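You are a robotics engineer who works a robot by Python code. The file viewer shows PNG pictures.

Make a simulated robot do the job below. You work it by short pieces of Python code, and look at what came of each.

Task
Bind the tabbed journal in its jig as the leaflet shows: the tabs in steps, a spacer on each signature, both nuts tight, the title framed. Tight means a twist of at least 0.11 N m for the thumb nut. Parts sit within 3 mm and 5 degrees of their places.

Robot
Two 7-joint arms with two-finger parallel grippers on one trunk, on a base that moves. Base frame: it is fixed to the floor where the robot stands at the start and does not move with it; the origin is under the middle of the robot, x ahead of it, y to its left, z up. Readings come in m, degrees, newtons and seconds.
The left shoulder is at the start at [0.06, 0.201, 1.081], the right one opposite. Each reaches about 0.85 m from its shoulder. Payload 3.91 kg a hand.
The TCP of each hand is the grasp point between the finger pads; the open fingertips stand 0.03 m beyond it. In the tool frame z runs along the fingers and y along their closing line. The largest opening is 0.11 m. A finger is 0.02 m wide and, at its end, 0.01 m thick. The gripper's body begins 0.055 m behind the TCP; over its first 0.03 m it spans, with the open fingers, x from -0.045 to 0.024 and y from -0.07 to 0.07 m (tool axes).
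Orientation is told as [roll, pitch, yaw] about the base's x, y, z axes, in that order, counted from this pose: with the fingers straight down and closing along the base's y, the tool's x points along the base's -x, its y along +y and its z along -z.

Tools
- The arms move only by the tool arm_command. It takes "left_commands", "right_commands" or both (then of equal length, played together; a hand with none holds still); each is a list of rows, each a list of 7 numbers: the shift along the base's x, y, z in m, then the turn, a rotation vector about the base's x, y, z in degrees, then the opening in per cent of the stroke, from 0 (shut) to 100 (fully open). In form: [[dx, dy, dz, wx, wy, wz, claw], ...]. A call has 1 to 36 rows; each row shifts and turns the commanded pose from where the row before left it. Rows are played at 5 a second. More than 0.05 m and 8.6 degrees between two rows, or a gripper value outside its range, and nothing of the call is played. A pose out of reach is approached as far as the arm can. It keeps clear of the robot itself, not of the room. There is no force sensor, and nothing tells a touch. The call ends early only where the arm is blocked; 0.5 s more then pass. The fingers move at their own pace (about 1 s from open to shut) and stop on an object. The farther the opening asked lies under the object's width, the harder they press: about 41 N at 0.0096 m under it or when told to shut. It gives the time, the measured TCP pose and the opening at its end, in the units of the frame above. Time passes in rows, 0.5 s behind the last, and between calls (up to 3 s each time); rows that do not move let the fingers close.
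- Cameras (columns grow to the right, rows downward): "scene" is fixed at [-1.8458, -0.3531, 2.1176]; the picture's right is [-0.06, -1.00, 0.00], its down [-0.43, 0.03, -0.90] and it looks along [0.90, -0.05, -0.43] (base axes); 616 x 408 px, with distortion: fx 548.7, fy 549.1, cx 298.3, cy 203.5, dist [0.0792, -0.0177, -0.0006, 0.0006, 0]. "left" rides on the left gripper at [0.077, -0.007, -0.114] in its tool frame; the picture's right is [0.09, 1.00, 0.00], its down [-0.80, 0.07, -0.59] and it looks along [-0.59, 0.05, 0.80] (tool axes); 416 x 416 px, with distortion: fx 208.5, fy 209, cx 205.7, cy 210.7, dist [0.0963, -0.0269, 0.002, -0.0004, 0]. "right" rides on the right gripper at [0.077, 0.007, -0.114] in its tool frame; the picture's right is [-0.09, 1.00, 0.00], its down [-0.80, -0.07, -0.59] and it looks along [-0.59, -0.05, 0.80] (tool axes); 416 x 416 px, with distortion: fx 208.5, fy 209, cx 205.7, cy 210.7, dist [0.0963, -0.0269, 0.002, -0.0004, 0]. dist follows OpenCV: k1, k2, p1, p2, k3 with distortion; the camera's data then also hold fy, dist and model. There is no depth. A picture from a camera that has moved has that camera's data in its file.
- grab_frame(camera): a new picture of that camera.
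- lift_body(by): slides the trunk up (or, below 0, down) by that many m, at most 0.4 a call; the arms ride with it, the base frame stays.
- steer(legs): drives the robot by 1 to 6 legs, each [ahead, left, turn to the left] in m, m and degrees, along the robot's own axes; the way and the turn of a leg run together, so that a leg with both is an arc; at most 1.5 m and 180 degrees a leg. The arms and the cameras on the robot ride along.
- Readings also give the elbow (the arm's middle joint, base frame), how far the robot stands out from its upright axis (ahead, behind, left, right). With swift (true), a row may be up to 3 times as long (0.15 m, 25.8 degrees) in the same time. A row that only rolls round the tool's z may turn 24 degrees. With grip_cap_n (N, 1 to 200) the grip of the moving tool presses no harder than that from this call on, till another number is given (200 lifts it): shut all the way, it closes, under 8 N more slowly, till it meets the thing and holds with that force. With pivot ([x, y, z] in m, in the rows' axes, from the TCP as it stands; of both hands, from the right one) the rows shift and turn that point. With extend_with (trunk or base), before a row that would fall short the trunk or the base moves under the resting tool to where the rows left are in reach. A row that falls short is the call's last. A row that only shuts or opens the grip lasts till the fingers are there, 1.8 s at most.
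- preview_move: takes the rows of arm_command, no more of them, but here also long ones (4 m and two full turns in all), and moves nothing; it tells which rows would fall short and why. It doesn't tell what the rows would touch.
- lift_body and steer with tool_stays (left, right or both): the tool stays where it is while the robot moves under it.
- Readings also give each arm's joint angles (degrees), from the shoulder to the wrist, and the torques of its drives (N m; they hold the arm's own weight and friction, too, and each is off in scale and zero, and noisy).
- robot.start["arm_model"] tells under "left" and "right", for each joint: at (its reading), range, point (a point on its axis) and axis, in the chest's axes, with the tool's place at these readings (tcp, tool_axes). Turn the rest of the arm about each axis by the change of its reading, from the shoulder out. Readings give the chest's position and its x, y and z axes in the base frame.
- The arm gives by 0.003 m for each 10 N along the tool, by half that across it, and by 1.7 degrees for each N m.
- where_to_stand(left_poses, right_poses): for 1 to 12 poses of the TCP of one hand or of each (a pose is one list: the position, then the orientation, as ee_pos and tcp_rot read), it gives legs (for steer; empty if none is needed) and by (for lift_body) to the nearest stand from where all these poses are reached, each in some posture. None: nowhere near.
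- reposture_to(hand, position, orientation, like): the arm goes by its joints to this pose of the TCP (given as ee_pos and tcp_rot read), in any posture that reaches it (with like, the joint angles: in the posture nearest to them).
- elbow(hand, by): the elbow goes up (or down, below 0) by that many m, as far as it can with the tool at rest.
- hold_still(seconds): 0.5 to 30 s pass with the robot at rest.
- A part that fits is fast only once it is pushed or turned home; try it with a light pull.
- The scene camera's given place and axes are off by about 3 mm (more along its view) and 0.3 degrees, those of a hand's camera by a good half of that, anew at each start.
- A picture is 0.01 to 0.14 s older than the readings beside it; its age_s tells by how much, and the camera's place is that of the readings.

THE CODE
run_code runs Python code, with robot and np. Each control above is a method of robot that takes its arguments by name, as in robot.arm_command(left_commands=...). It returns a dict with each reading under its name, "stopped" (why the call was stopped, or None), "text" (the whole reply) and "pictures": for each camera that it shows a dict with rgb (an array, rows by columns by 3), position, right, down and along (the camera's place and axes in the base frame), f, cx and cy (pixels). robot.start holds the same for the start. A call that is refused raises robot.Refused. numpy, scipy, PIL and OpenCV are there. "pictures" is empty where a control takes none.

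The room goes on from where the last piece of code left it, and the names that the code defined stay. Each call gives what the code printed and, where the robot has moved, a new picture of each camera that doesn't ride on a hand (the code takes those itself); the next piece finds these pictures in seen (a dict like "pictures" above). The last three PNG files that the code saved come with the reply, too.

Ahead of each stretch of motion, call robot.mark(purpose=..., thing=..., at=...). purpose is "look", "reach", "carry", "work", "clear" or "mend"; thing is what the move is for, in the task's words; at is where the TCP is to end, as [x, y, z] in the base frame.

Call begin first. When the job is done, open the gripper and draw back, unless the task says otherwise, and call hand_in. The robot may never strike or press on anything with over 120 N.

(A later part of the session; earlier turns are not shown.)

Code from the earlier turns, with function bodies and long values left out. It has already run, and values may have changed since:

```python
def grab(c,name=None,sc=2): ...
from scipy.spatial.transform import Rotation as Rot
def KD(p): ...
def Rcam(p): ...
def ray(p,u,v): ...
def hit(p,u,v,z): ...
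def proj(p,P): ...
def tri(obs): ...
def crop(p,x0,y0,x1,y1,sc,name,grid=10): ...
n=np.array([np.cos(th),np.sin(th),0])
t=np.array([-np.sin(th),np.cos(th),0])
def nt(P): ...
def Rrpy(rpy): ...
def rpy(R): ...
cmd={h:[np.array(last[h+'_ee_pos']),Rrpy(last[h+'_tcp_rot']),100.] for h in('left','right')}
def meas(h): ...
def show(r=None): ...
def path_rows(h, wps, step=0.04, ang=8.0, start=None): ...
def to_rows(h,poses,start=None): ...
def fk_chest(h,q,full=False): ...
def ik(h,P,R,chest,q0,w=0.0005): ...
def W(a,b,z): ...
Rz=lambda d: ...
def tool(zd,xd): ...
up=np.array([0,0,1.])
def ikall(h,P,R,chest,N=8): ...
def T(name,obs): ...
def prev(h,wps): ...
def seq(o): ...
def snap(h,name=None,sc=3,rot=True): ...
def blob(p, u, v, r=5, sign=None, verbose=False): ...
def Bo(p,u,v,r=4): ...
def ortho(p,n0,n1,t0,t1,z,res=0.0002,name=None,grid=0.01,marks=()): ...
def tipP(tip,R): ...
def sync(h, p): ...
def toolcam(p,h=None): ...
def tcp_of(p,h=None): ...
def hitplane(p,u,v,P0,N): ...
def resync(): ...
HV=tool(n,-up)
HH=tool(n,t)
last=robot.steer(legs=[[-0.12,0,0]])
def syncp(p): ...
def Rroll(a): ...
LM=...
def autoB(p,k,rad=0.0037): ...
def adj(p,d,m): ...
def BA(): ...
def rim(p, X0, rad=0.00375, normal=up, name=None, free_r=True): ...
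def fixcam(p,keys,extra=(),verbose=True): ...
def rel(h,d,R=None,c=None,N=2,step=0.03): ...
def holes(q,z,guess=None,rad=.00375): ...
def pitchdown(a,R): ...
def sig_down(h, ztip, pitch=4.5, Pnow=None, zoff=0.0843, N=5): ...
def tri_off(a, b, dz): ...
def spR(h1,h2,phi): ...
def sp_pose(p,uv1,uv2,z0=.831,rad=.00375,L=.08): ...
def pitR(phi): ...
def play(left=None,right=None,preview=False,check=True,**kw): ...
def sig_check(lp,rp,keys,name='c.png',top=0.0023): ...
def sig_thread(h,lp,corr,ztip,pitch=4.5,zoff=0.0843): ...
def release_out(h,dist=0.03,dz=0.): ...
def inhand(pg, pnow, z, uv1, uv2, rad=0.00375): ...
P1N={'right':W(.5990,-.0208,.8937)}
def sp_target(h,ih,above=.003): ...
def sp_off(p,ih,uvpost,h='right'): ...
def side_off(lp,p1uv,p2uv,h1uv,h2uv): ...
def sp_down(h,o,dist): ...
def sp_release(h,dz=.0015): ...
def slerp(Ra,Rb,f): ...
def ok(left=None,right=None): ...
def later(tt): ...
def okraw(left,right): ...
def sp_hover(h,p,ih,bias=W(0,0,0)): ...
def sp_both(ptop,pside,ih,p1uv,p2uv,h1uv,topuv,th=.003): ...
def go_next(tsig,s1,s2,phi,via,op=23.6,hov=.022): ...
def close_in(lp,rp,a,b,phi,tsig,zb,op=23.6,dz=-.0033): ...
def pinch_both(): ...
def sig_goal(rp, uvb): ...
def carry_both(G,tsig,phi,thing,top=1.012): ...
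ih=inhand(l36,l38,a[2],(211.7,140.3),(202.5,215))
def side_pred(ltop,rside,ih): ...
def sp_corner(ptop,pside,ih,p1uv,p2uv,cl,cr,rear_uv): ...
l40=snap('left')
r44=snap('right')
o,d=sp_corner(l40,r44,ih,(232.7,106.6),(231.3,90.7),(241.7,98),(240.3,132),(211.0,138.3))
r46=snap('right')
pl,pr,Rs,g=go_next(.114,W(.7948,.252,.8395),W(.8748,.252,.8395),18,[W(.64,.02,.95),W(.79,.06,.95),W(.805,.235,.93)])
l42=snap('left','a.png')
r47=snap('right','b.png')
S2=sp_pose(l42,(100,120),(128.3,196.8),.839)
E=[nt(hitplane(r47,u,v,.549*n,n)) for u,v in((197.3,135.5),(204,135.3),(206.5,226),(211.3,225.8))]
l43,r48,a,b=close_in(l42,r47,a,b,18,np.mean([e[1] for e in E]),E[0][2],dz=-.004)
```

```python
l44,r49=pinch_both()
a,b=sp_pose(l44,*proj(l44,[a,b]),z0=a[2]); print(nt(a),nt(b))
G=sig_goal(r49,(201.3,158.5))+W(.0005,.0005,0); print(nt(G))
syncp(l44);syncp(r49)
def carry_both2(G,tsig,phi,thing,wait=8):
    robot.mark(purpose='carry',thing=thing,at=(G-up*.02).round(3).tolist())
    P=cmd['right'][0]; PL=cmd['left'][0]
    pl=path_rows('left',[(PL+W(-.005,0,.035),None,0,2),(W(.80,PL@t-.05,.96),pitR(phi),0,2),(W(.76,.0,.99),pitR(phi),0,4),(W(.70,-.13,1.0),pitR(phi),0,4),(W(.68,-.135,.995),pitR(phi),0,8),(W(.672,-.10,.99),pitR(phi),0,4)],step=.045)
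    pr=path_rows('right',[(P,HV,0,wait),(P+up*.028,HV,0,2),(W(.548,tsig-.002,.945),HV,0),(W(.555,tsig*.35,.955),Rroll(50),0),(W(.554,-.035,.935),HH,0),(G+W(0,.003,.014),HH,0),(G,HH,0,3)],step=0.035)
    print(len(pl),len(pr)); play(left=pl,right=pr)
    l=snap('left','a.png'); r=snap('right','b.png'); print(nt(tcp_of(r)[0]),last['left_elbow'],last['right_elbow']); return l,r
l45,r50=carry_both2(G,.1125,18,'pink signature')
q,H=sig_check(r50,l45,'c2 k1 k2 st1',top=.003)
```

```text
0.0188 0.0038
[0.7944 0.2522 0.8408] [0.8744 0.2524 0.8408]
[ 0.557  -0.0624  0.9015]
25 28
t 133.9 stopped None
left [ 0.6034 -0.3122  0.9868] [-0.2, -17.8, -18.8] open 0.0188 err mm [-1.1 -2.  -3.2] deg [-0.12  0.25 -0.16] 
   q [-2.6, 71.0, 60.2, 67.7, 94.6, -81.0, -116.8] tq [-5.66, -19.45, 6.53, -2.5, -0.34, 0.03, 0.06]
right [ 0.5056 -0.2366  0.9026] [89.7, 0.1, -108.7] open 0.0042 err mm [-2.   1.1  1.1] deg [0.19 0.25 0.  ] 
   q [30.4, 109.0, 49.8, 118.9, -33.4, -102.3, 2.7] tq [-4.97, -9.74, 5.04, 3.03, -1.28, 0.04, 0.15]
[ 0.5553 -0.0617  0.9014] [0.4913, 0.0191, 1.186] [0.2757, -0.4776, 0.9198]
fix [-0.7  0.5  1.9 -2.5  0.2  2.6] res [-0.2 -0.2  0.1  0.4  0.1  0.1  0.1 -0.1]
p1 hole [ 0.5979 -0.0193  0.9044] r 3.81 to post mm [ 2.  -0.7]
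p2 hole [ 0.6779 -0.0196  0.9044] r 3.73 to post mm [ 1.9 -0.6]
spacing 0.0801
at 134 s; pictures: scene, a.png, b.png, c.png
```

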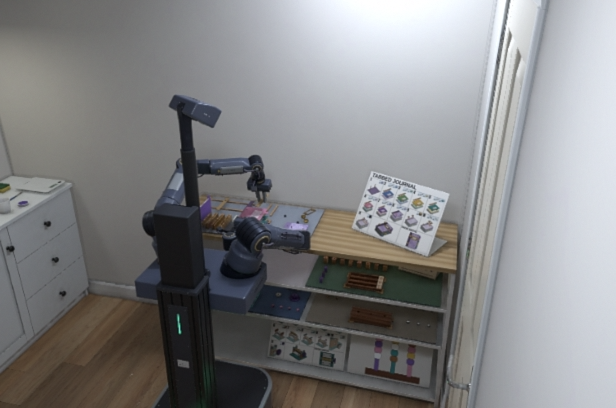

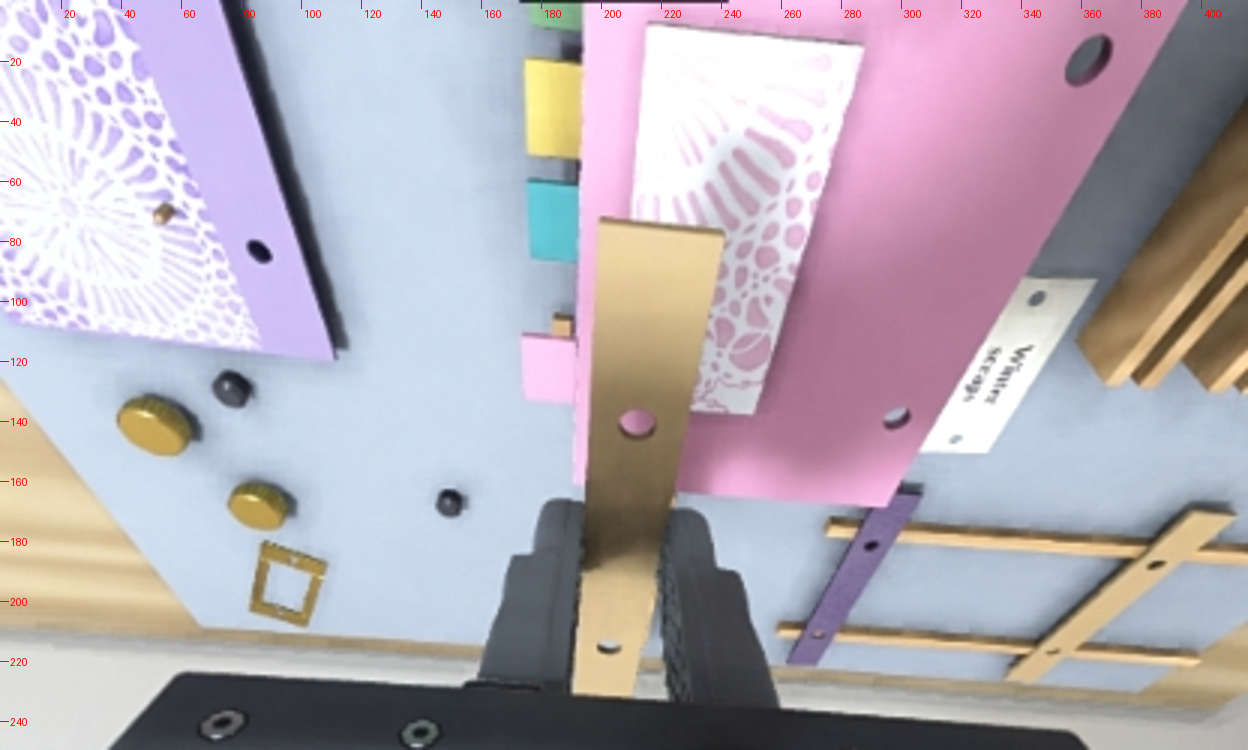

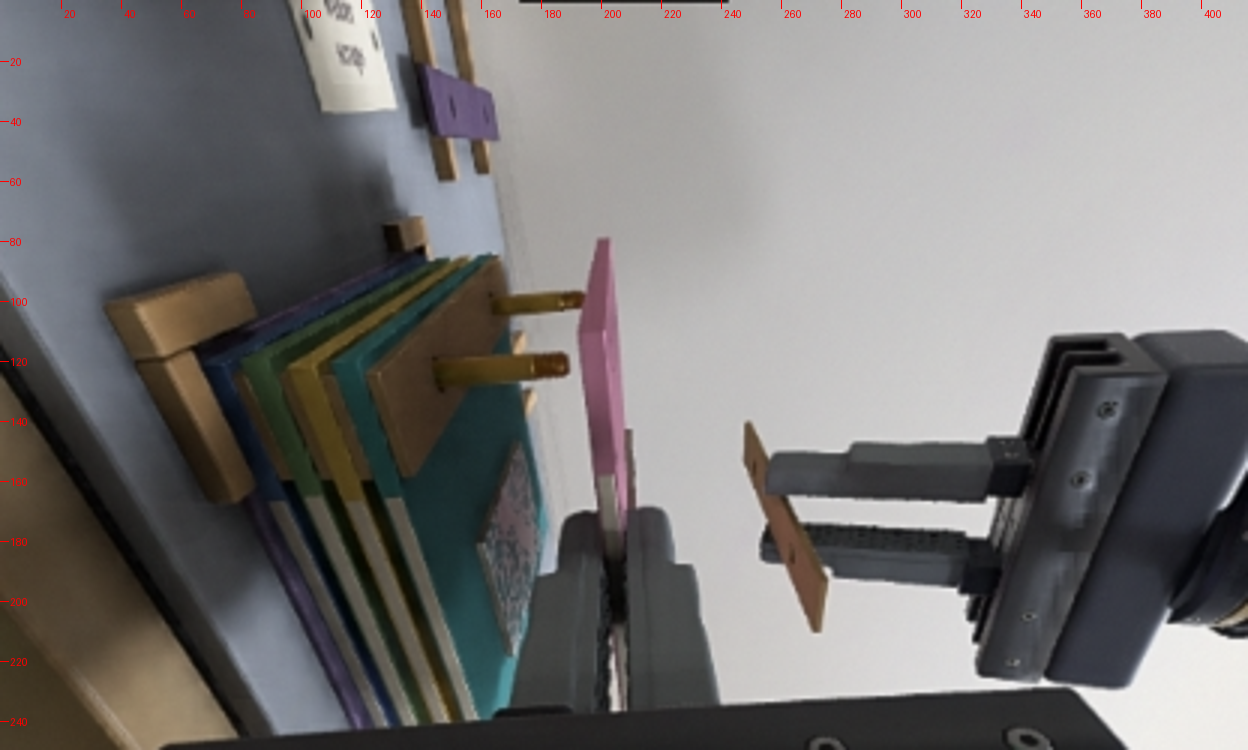

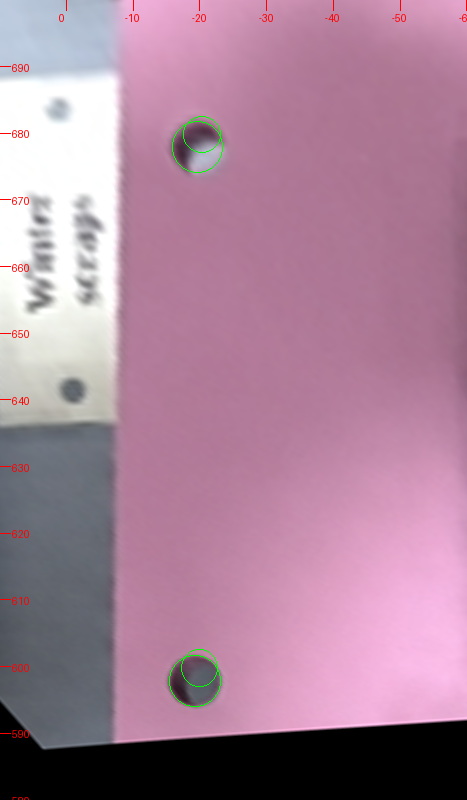

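```python
play(right=rel('right',W(.0018,-.0006,-.002)),quiet=True)
l46=snap('left'); r51=snap('right'); print(nt(tcp_of(r51)[0]))
q,H=sig_check(r51,l46,'c2 k1 k2 st1',top=.003)
```

```text
[ 0.5576 -0.063   0.8994]
fix [-0.7  0.6  2.1 -2.2  0.1  2.3] res [-0.1 -0.1  0.3  0.6  0.1 -0.4 -0.1  0.1]
p1 hole [ 0.6001 -0.0197  0.9024] r 3.79 to post mm [-0.2 -0.3]
p2 hole [ 0.6805 -0.0199  0.9024] r 3.74 to post mm [-0.6 -0.4]
spacing 0.0804
at 135 s; pictures: scene, c.png
```

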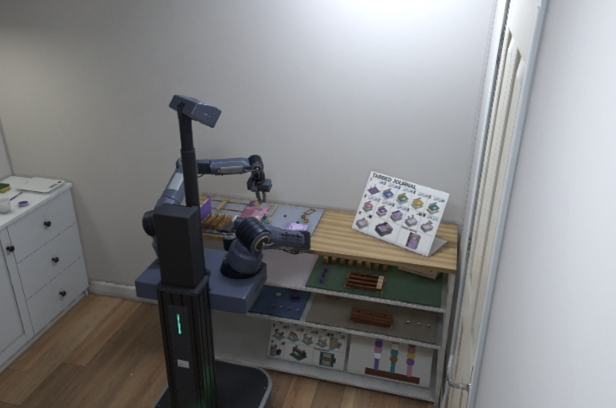

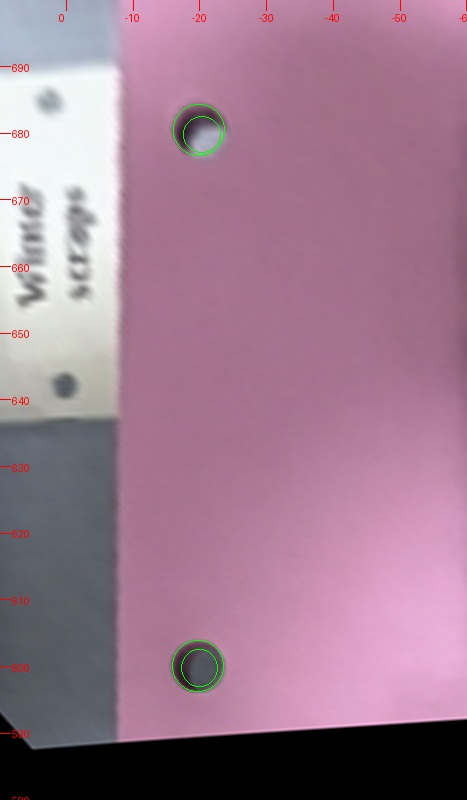

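```python
play(right=sig_thread('right',r51,W(-.0001,0,0),0.878))
r52=snap('right','a.png'); print(nt(tcp_of(r52)[0]))
```

```text
t 136.3 stopped None
left [ 0.6031 -0.3116  0.9896] [-0.2, -17.9, -18.8] open 0.0188 err mm [-1.4 -1.4 -0.4] deg [-0.15  0.16 -0.16] 
   q [-2.6, 71.1, 60.2, 67.6, 94.6, -80.9, -116.9] tq [-5.84, -18.19, 6.18, -2.95, -0.27, 0.14, 0.08]
right [ 0.5082 -0.2386  0.8885] [87.2, 1.5, -108.9] open 0.0045 err mm [-1.   0.3  8.1] deg [ 0.87 -2.09 -0.22] 
   q [31.6, 110.1, 49.6, 117.7, -32.1, -100.5, 4.7] tq [-3.26, -5.16, 0.33, 0.52, 2.82, 0.77, -0.56]
[ 0.5568 -0.0618  0.8865]
at 136 s; pictures: scene, a.png
```

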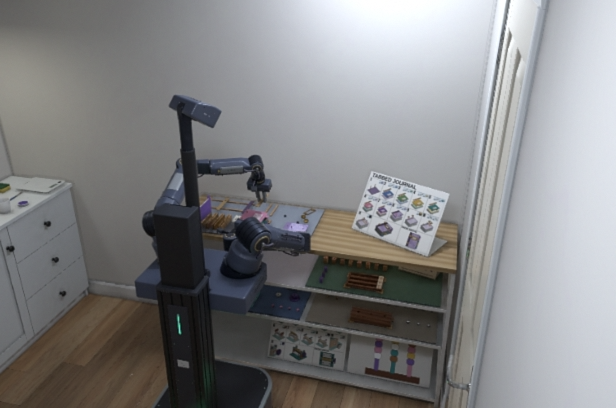

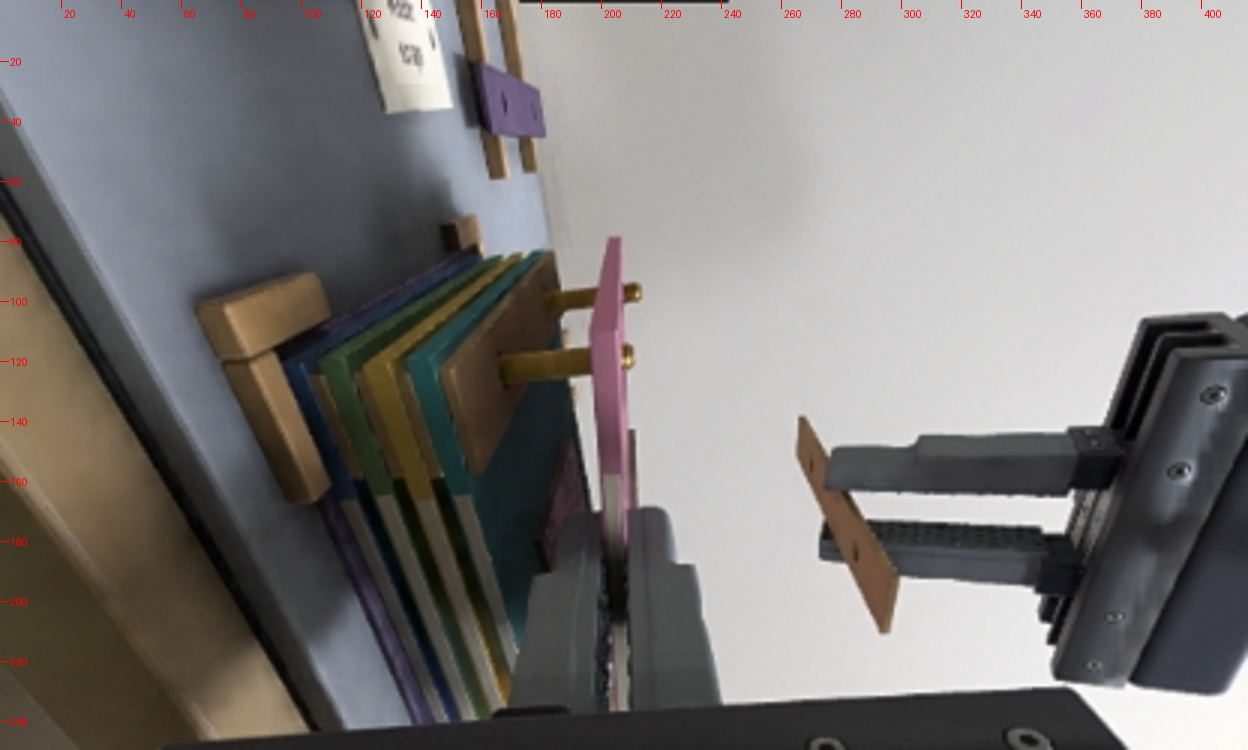

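```python
l47=snap('left'); q=fixcam(l47,'c2 k1 k2 st1')
marks=[list(nt(LM[k])[:2])+[.00275] for k in('p1','p2')]
ortho(q,.58,.70,-.06,.01,.8905,res=.00015,name='c.png',marks=marks)
robot.mark(purpose='mend',thing='pink signature',at=W(.5568,-.062,.89).round(3).tolist())
P=cmd['right'][0].copy(); P[2]+=.0105
play(right=path_rows('right',[(P,pitchdown(1.0,HH),0,2)]))
l48=snap('left'); r53=snap('right'); q=fixcam(l48,'c2 k1 k2 st1')
ortho(q,.58,.70,-.06,.01,.892,res=.00015,name='b.png',marks=marks); crop(r53,160,70,230,140,12,'a.png',5)
H=holes(q,.892); print(nt(tcp_of(r53)[0]))
```

```text
fix [-0.3  0.2  1.4 -0.8  0.3  1. ] res [-0.2 -0.1  0.1  0.5  0.1 -0.3  0.  -0. ]
t 137.3 stopped None
left [ 0.6036 -0.3113  0.9898] [-0.2, -17.9, -18.7] open 0.0188 err mm [-0.9 -1.1 -0.2] deg [-0.15  0.16 -0.06] 
   q [-2.6, 70.9, 60.3, 67.8, 94.6, -81.0, -116.8] tq [-5.73, -18.84, 6.07, -2.27, -0.36, 0.17, 0.1]
right [ 0.5093 -0.238   0.8944] [88.7, 0.0, -108.6] open 0.0043 err mm [0.1 0.9 3.5] deg [0.1  0.28 0.1 ] 
   q [30.7, 109.4, 48.9, 117.7, -33.1, -101.4, 3.8] tq [-4.79, -9.85, 5.32, 3.66, -1.27, 0.14, 0.09]
fix [-0.3  0.2  1.4 -0.7  0.1  1. ] res [-0.1 -0.   0.2  0.6  0.  -0.6 -0.1  0.1]
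p1 hole [ 0.6006 -0.0185  0.892 ] r 3.81 to post mm [-0.8 -1.5]
p2 hole [ 0.6805 -0.0193  0.892 ] r 3.91 to post mm [-0.6 -1. ]
spacing 0.0799
[ 0.5569 -0.0617  0.8901]
at 137 s; pictures: scene, c.png, b.png, a.png
```

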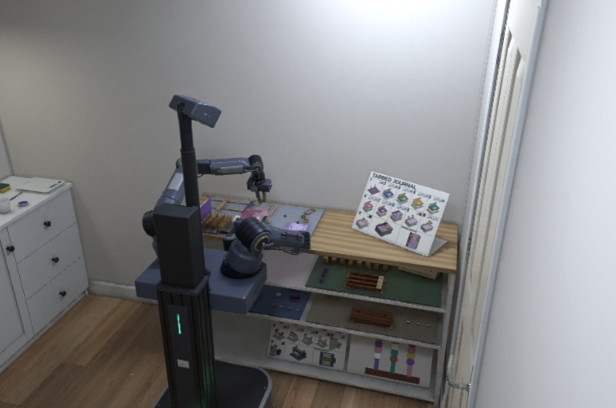

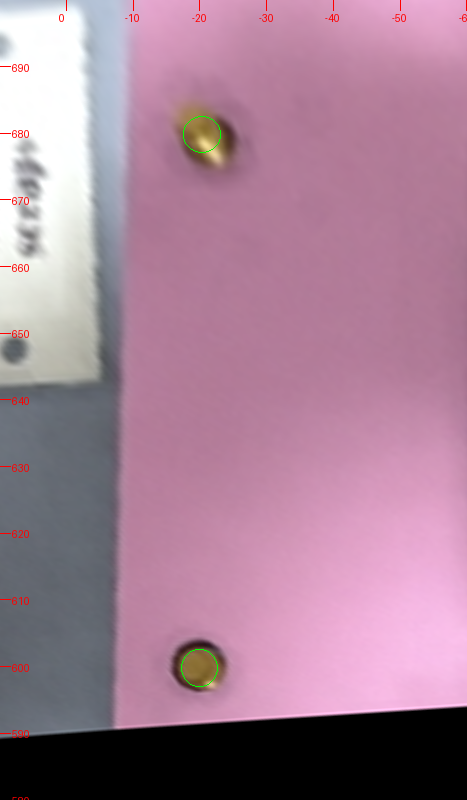

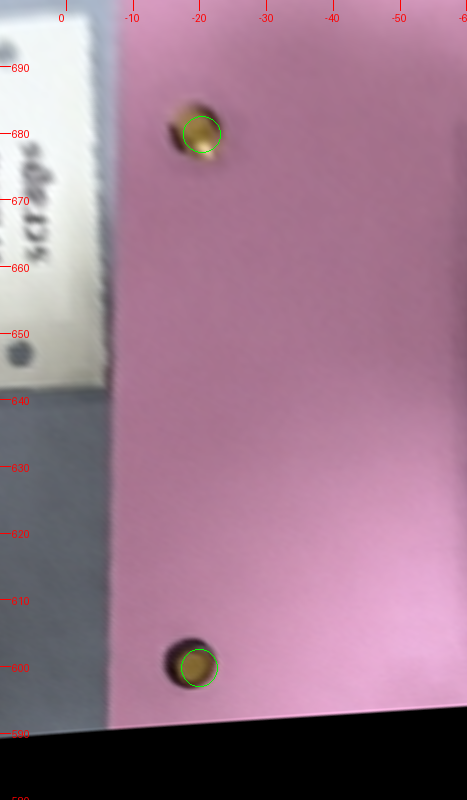

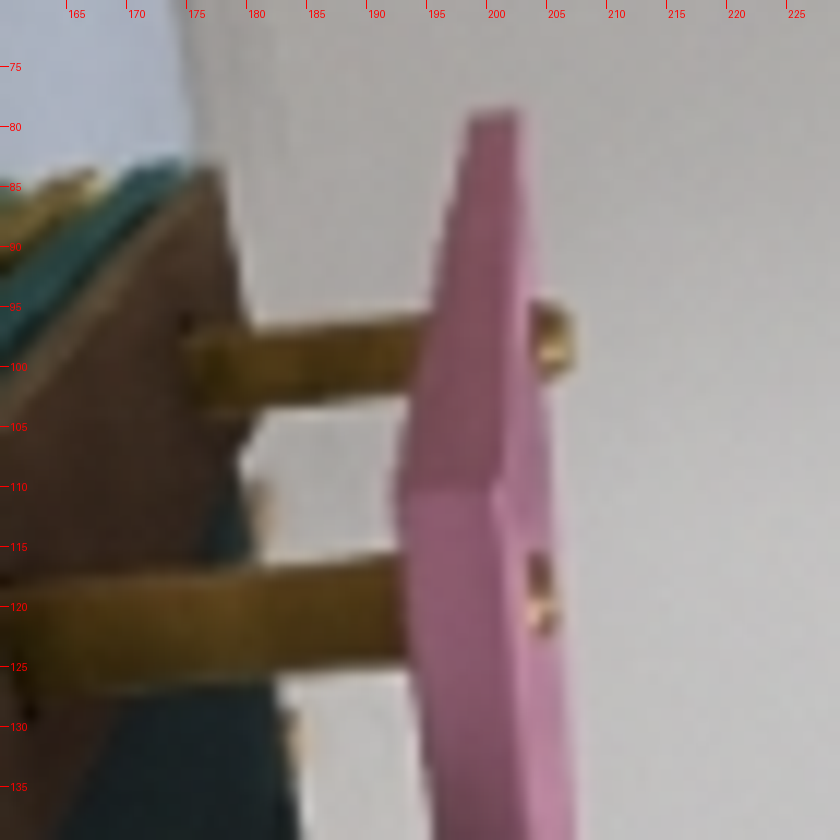

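```python
P=cmd['right'][0]+W(-.0004,-.0010,0)
play(right=path_rows('right',[(P,None,0,2),(P-up*.007,None,0,3)]))
r54=snap('right'); crop(r54,160,70,230,140,12,'a.png',5); print(nt(tcp_of(r54)[0]))
```

```text
t 138.6 stopped None
left [ 0.6036 -0.3114  0.9897] [-0.2, -17.9, -18.8] open 0.0188 err mm [-0.9 -1.2 -0.3] deg [-0.15  0.16 -0.16] 
   q [-2.6, 70.9, 60.3, 67.8, 94.6, -81.0, -116.8] tq [-5.71, -18.51, 6.26, -2.72, -0.34, 0.16, 0.11]
right [ 0.5078 -0.237   0.8849] [88.8, -0.1, -108.7] open 0.0043 err mm [-0.7  2.7  1. ] deg [-0.03  0.22 -0.  ] 
   q [31.1, 109.7, 47.9, 117.1, -33.9, -101.1, 4.7] tq [-4.36, -9.68, 5.12, 3.55, -1.22, 0.03, 0.12]
[ 0.5567 -0.0627  0.884 ]
at 139 s; pictures: scene, a.png
```

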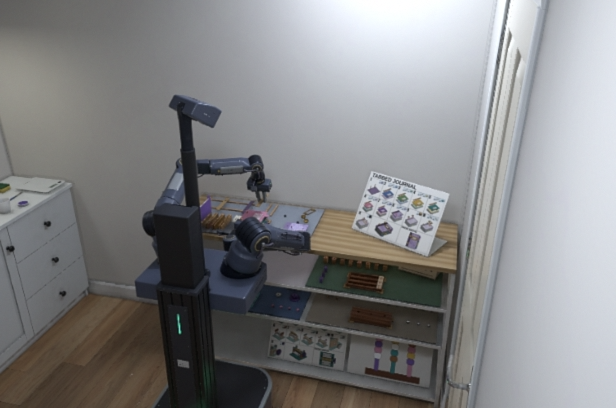

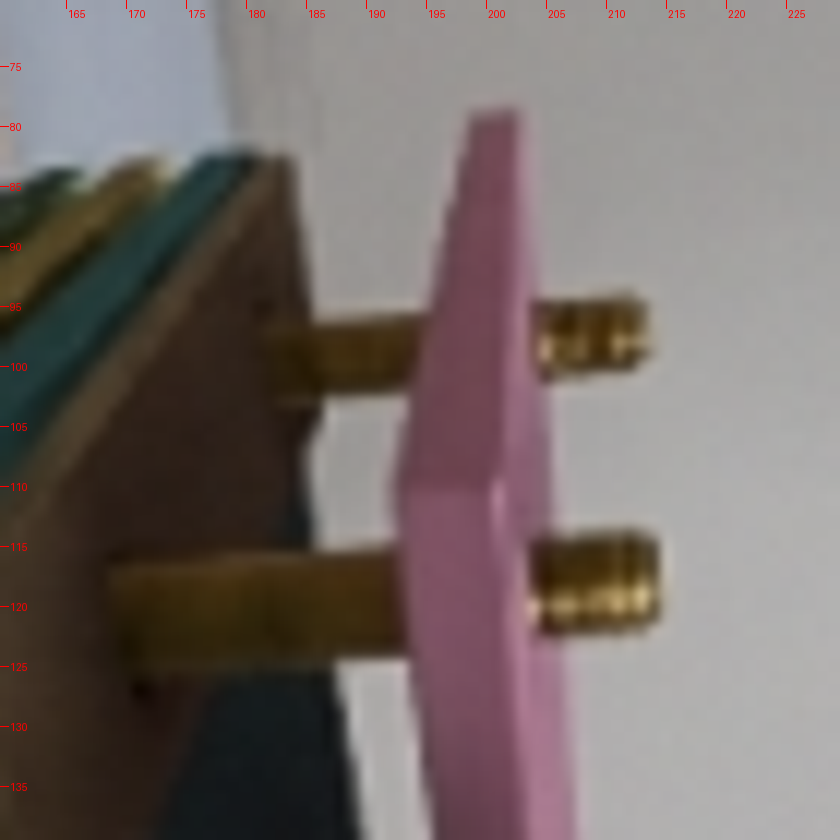

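```python
robot.mark(purpose='carry',thing='pink signature',at=W(.5568,-.063,.88).round(3).tolist())
play(right=sig_down('right',0.878,3.3,tcp_of(r54)[0],N=4))
r55=snap('right','a.png'); print(nt(tcp_of(r55)[0]))
```

```text
t 139.8 stopped None
left [ 0.6036 -0.3114  0.9896] [-0.2, -17.9, -18.8] open 0.0188 err mm [-0.9 -1.2 -0.4] deg [-0.15  0.16 -0.16] 
   q [-2.6, 70.9, 60.3, 67.8, 94.6, -81.0, -116.8] tq [-5.85, -18.93, 6.21, -2.61, -0.31, 0.17, 0.06]
right [ 0.5078 -0.2373  0.8808] [85.6, 0.0, -108.5] open 0.0043 err mm [-1.   2.5  0.6] deg [0.03 0.09 0.2 ] 
   q [31.5, 109.9, 49.3, 117.8, -30.6, -100.5, 3.7] tq [-4.96, -9.32, 5.43, 3.35, -1.12, -0.06, 0.05]
[ 0.5572 -0.0632  0.8803]
at 140 s; pictures: scene, a.png
```

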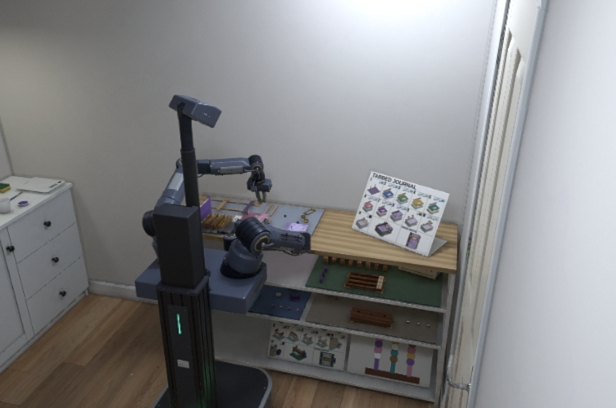

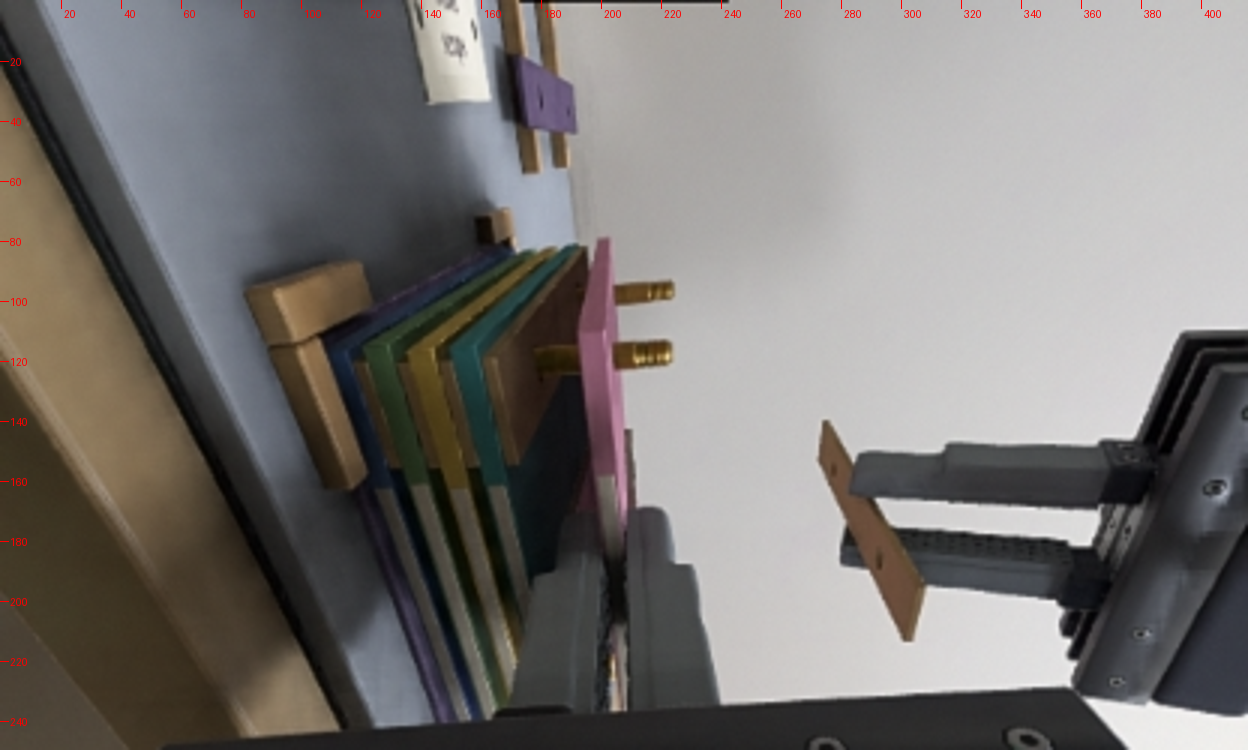

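```python
robot.mark(purpose='clear',thing='pink signature',at=W(.527,-.063,.881).round(3).tolist())
play(right=release_out('right',dz=.002),quiet=True)
r56=snap('right','c.png'); l49=snap('left')
ih=inhand(l44,l49,a[2],(212,140.5),(202.5,215.5))
P1N['left']=W(.5992,-.0186,.8950)
Pt,Rt=sp_hover('left',l49,ih,bias=W(-.0005,-.0003,0))
l50=snap('left'); r57=snap('right')
crop(r57,185,65,275,135,11,'b.png',5);crop(l50,198,125,226,153,24,'a.png',5)
print(nt(tcp_of(l50)[0]-Pt),Rot.from_matrix(tcp_of(l50)[1]@Rt.T).as_rotvec(degrees=True))
```

```text
in hand [array([0.0357, 0.0004, 0.0134]), array([-0.0403,  0.0003,  0.038 ])] 0.0799
target [ 0.629  -0.0191  0.9243] [  0.     -17.958  -18.8109]
t 143.9 stopped None
left [ 0.5888 -0.22    0.9227] [0.2, -17.7, -19.0] open 0.0188 err mm [-0.3 -0.1 -1.6] deg [ 0.26  0.18 -0.13] 
   q [13.4, 67.7, 58.7, 90.6, 89.2, -73.1, -108.7] tq [-4.96, -16.89, 6.67, -1.72, -0.36, 0.11, 0.11]
right [ 0.4796 -0.2277  0.8817] [85.5, 0.0, -108.5] open 0.0079 err mm [-0.8  2.5  0.8] deg [0.06 0.19 0.2 ] 
   q [31.3, 111.7, 46.3, 121.2, -33.2, -105.6, 3.1] tq [-4.19, -9.27, 4.94, 3.94, -1.04, -0.03, 0.08]
[ 0.0002 -0.0005 -0.0011] [ 0.1614 -0.0669 -0.0137]
at 144 s; pictures: scene, c.png, b.png, a.png
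```

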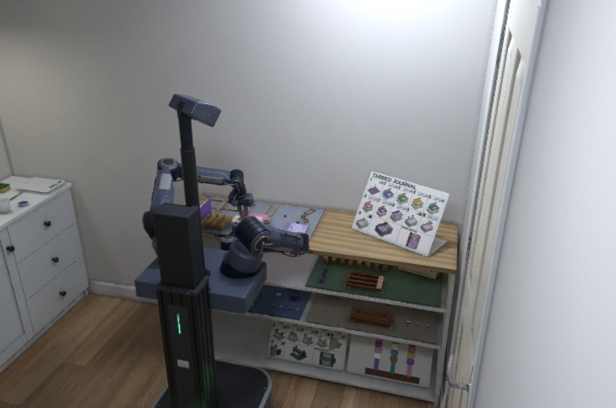

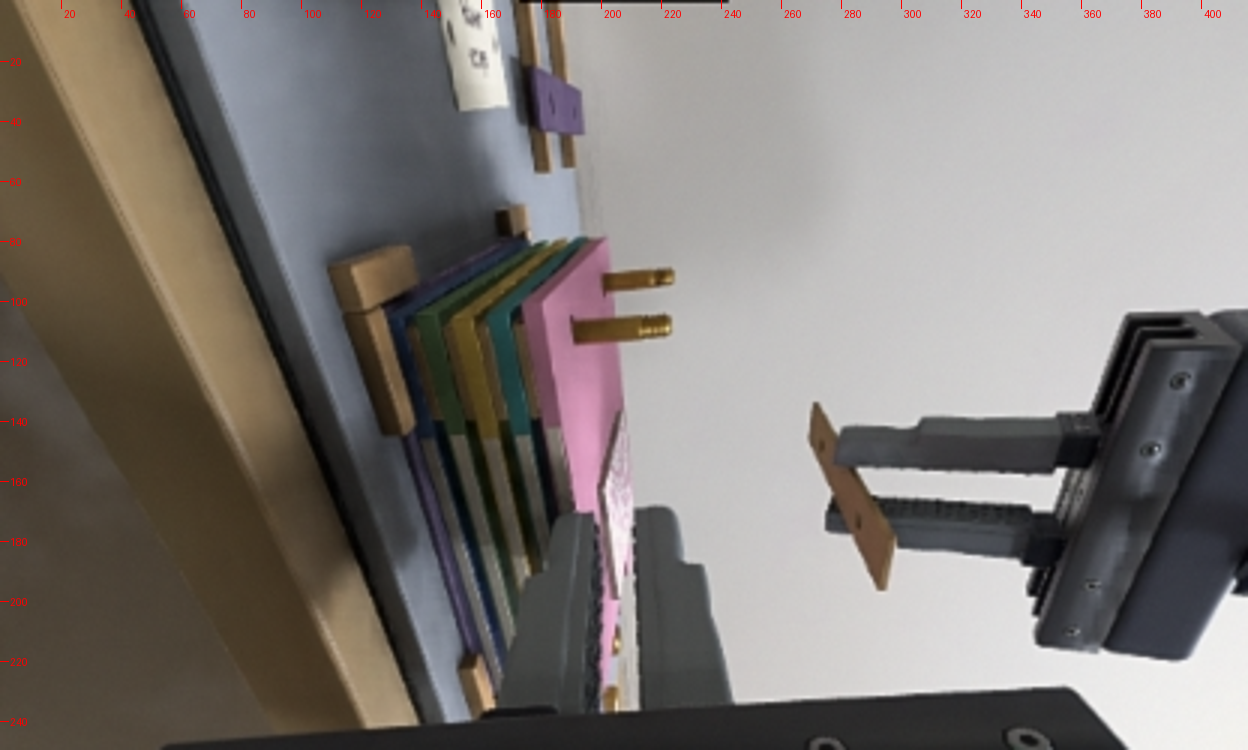

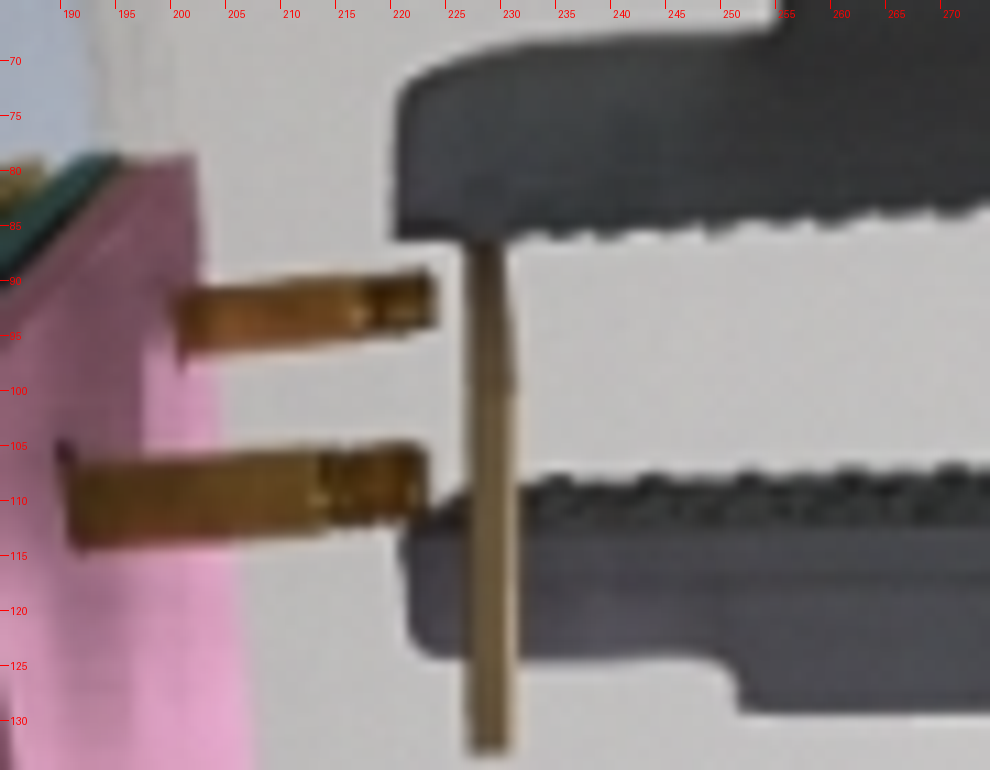

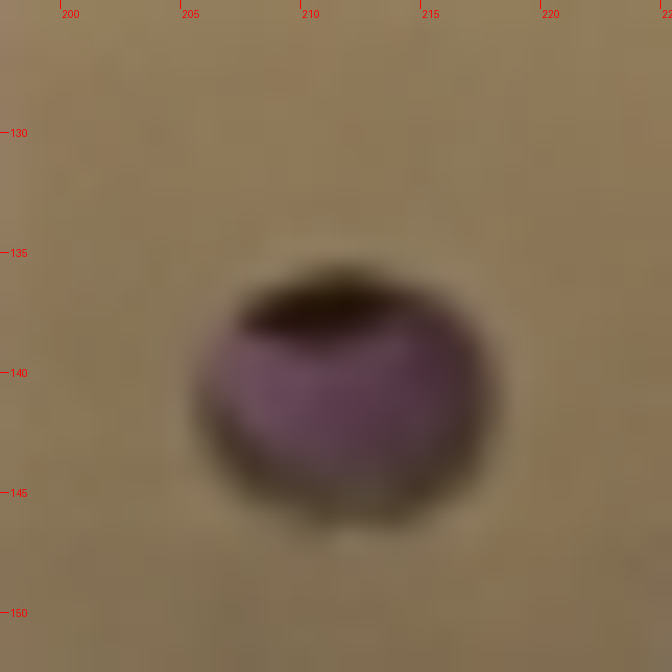

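```python
o,d=sp_corner(l50,r57,ih,(223.3,108.3),(224.2,91.7),(231.3,99),(231,133.3),(210.7,139.2))
c=W(np.clip(o@n,-.0008,.0008),np.clip((o@t+d@t)/2,-.001,.001),0); print(nt(c))
P=cmd['left'][0]+c
play(left=path_rows('left',[(P-up*.0015,None,None,2),(P-up*.014,None,None,4),(P-up*.022,None,None,2)]))
l51=snap('left','a.png'); r58=snap('right','b.png')
```

```text
width 0.0207 side (t, top z) mm [-1.1 -5.4] top (n,t) mm [ 0.3 -0.6]
[ 0.0003 -0.0009  0.    ]
t 145.9 stopped None
left [ 0.5881 -0.2216  0.9023] [0.2, -17.9, -18.9] open 0.0188 err mm [-1.  -0.8  0. ] deg [ 0.2  -0.01 -0.03] 
   q [13.4, 69.5, 56.8, 90.8, 87.2, -71.3, -107.4] tq [-5.67, -15.76, 6.49, -1.92, -0.34, 0.29, 0.08]
right [ 0.4796 -0.2277  0.8819] [85.6, 0.0, -108.5] open 0.0079 err mm [-0.8  2.5  1. ] deg [0.03 0.09 0.2 ] 
   q [31.3, 111.7, 46.3, 121.2, -33.2, -105.6, 3.1] tq [-4.17, -9.01, 4.76, 3.71, -1.07, -0.03, 0.1]
at 146 s; pictures: scene, a.png, b.png
```

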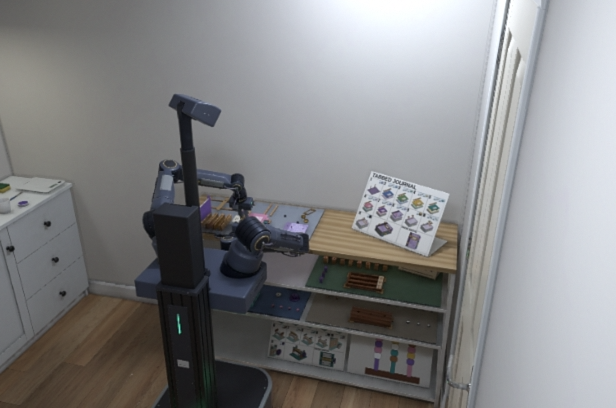

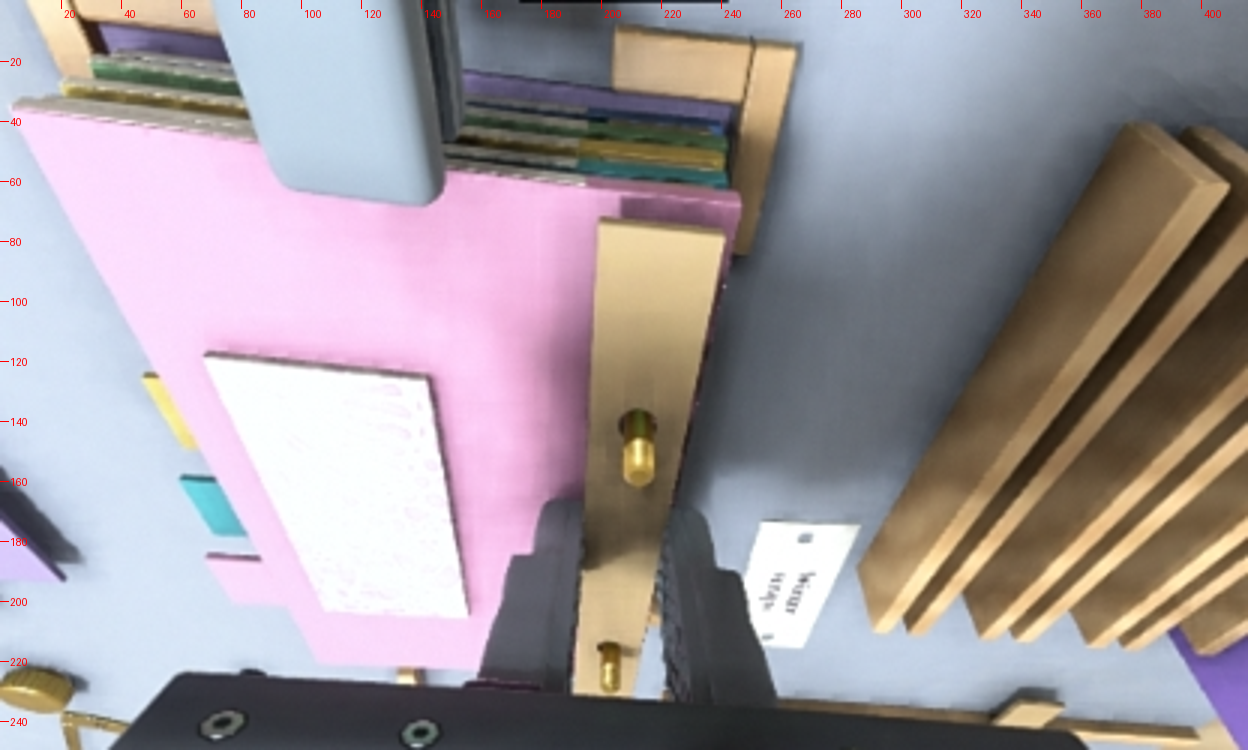

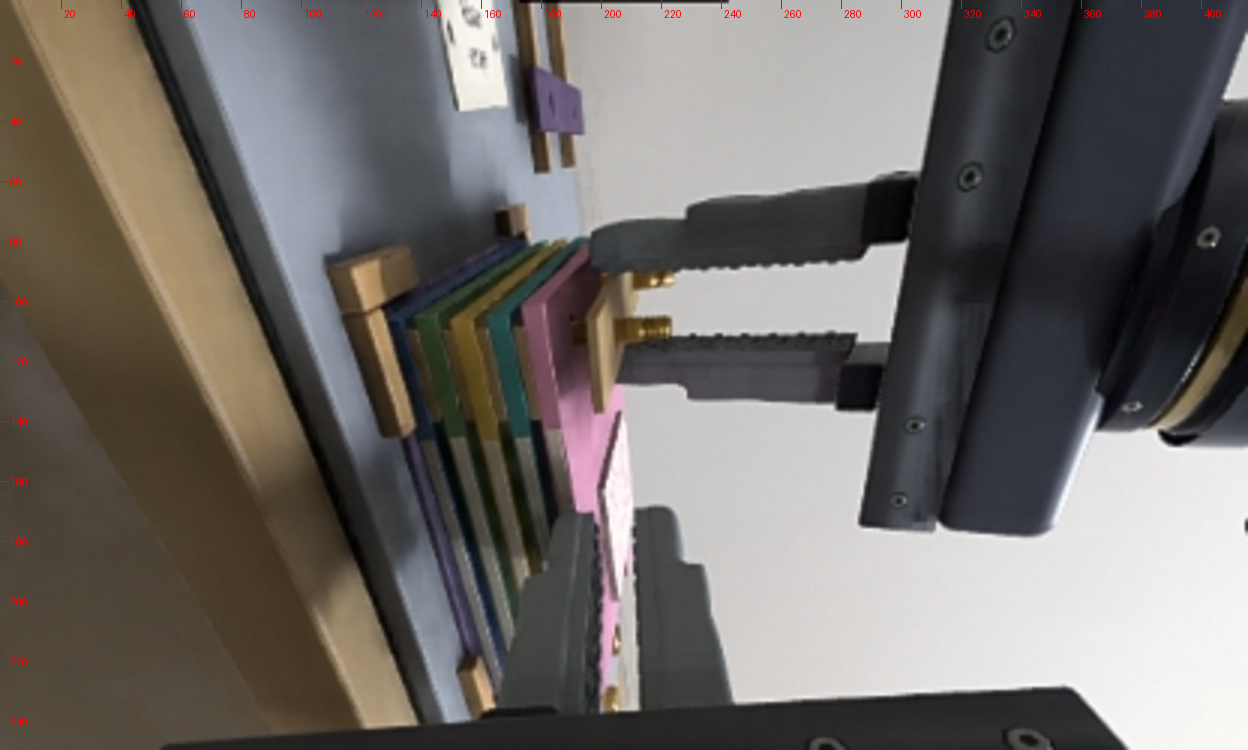

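```python
sp_release('left',dz=0.)
r59=snap('right'); crop(r59,120,60,260,190,7,'c.png',10)
robot.mark(purpose='reach',thing='purple signature',at=W(.541,.186,.882).round(3).tolist())
pl=path_rows('left',[(W(.635,-.05,.96),pitR(18),23.6),(W(.672,-.115,.995),pitR(15),23.6,5)],step=.035)
pr=path_rows('right',[(W(.511,-.02,.895),Rroll(78),8),(W(.511,.13,.90),HV,20),(W(.512,.185,.887),HV,20,3)],step=.04)
play(left=pl,right=pr)
r60=snap('right','b.png'); l52=snap('left','a.png')
```

```text
t 151.8 stopped None
left [ 0.5985 -0.326   0.9943] [0.0, -14.9, -18.7] open 0.0263 err mm [-1.2 -1.6 -0.7] deg [0.03 0.09 0.  ] 
   q [-5.7, 72.8, 60.8, 62.2, 96.4, -84.0, -118.9] tq [-6.17, -18.71, 5.91, -2.58, -0.26, 0.02, 0.05]
right [0.5443 0.0119 0.8877] [6.6, -89.6, -25.5] open 0.022 err mm [0.  0.8 0.7] deg [ 0.17  0.36 -0.2 ] 
   q [-23.8, 115.6, 55.5, 77.9, -5.8, -111.8, -70.5] tq [-3.88, -15.75, 5.12, 1.23, -0.98, -0.4, 0.08]
at 152 s; pictures: scene, c.png, b.png, a.png
```

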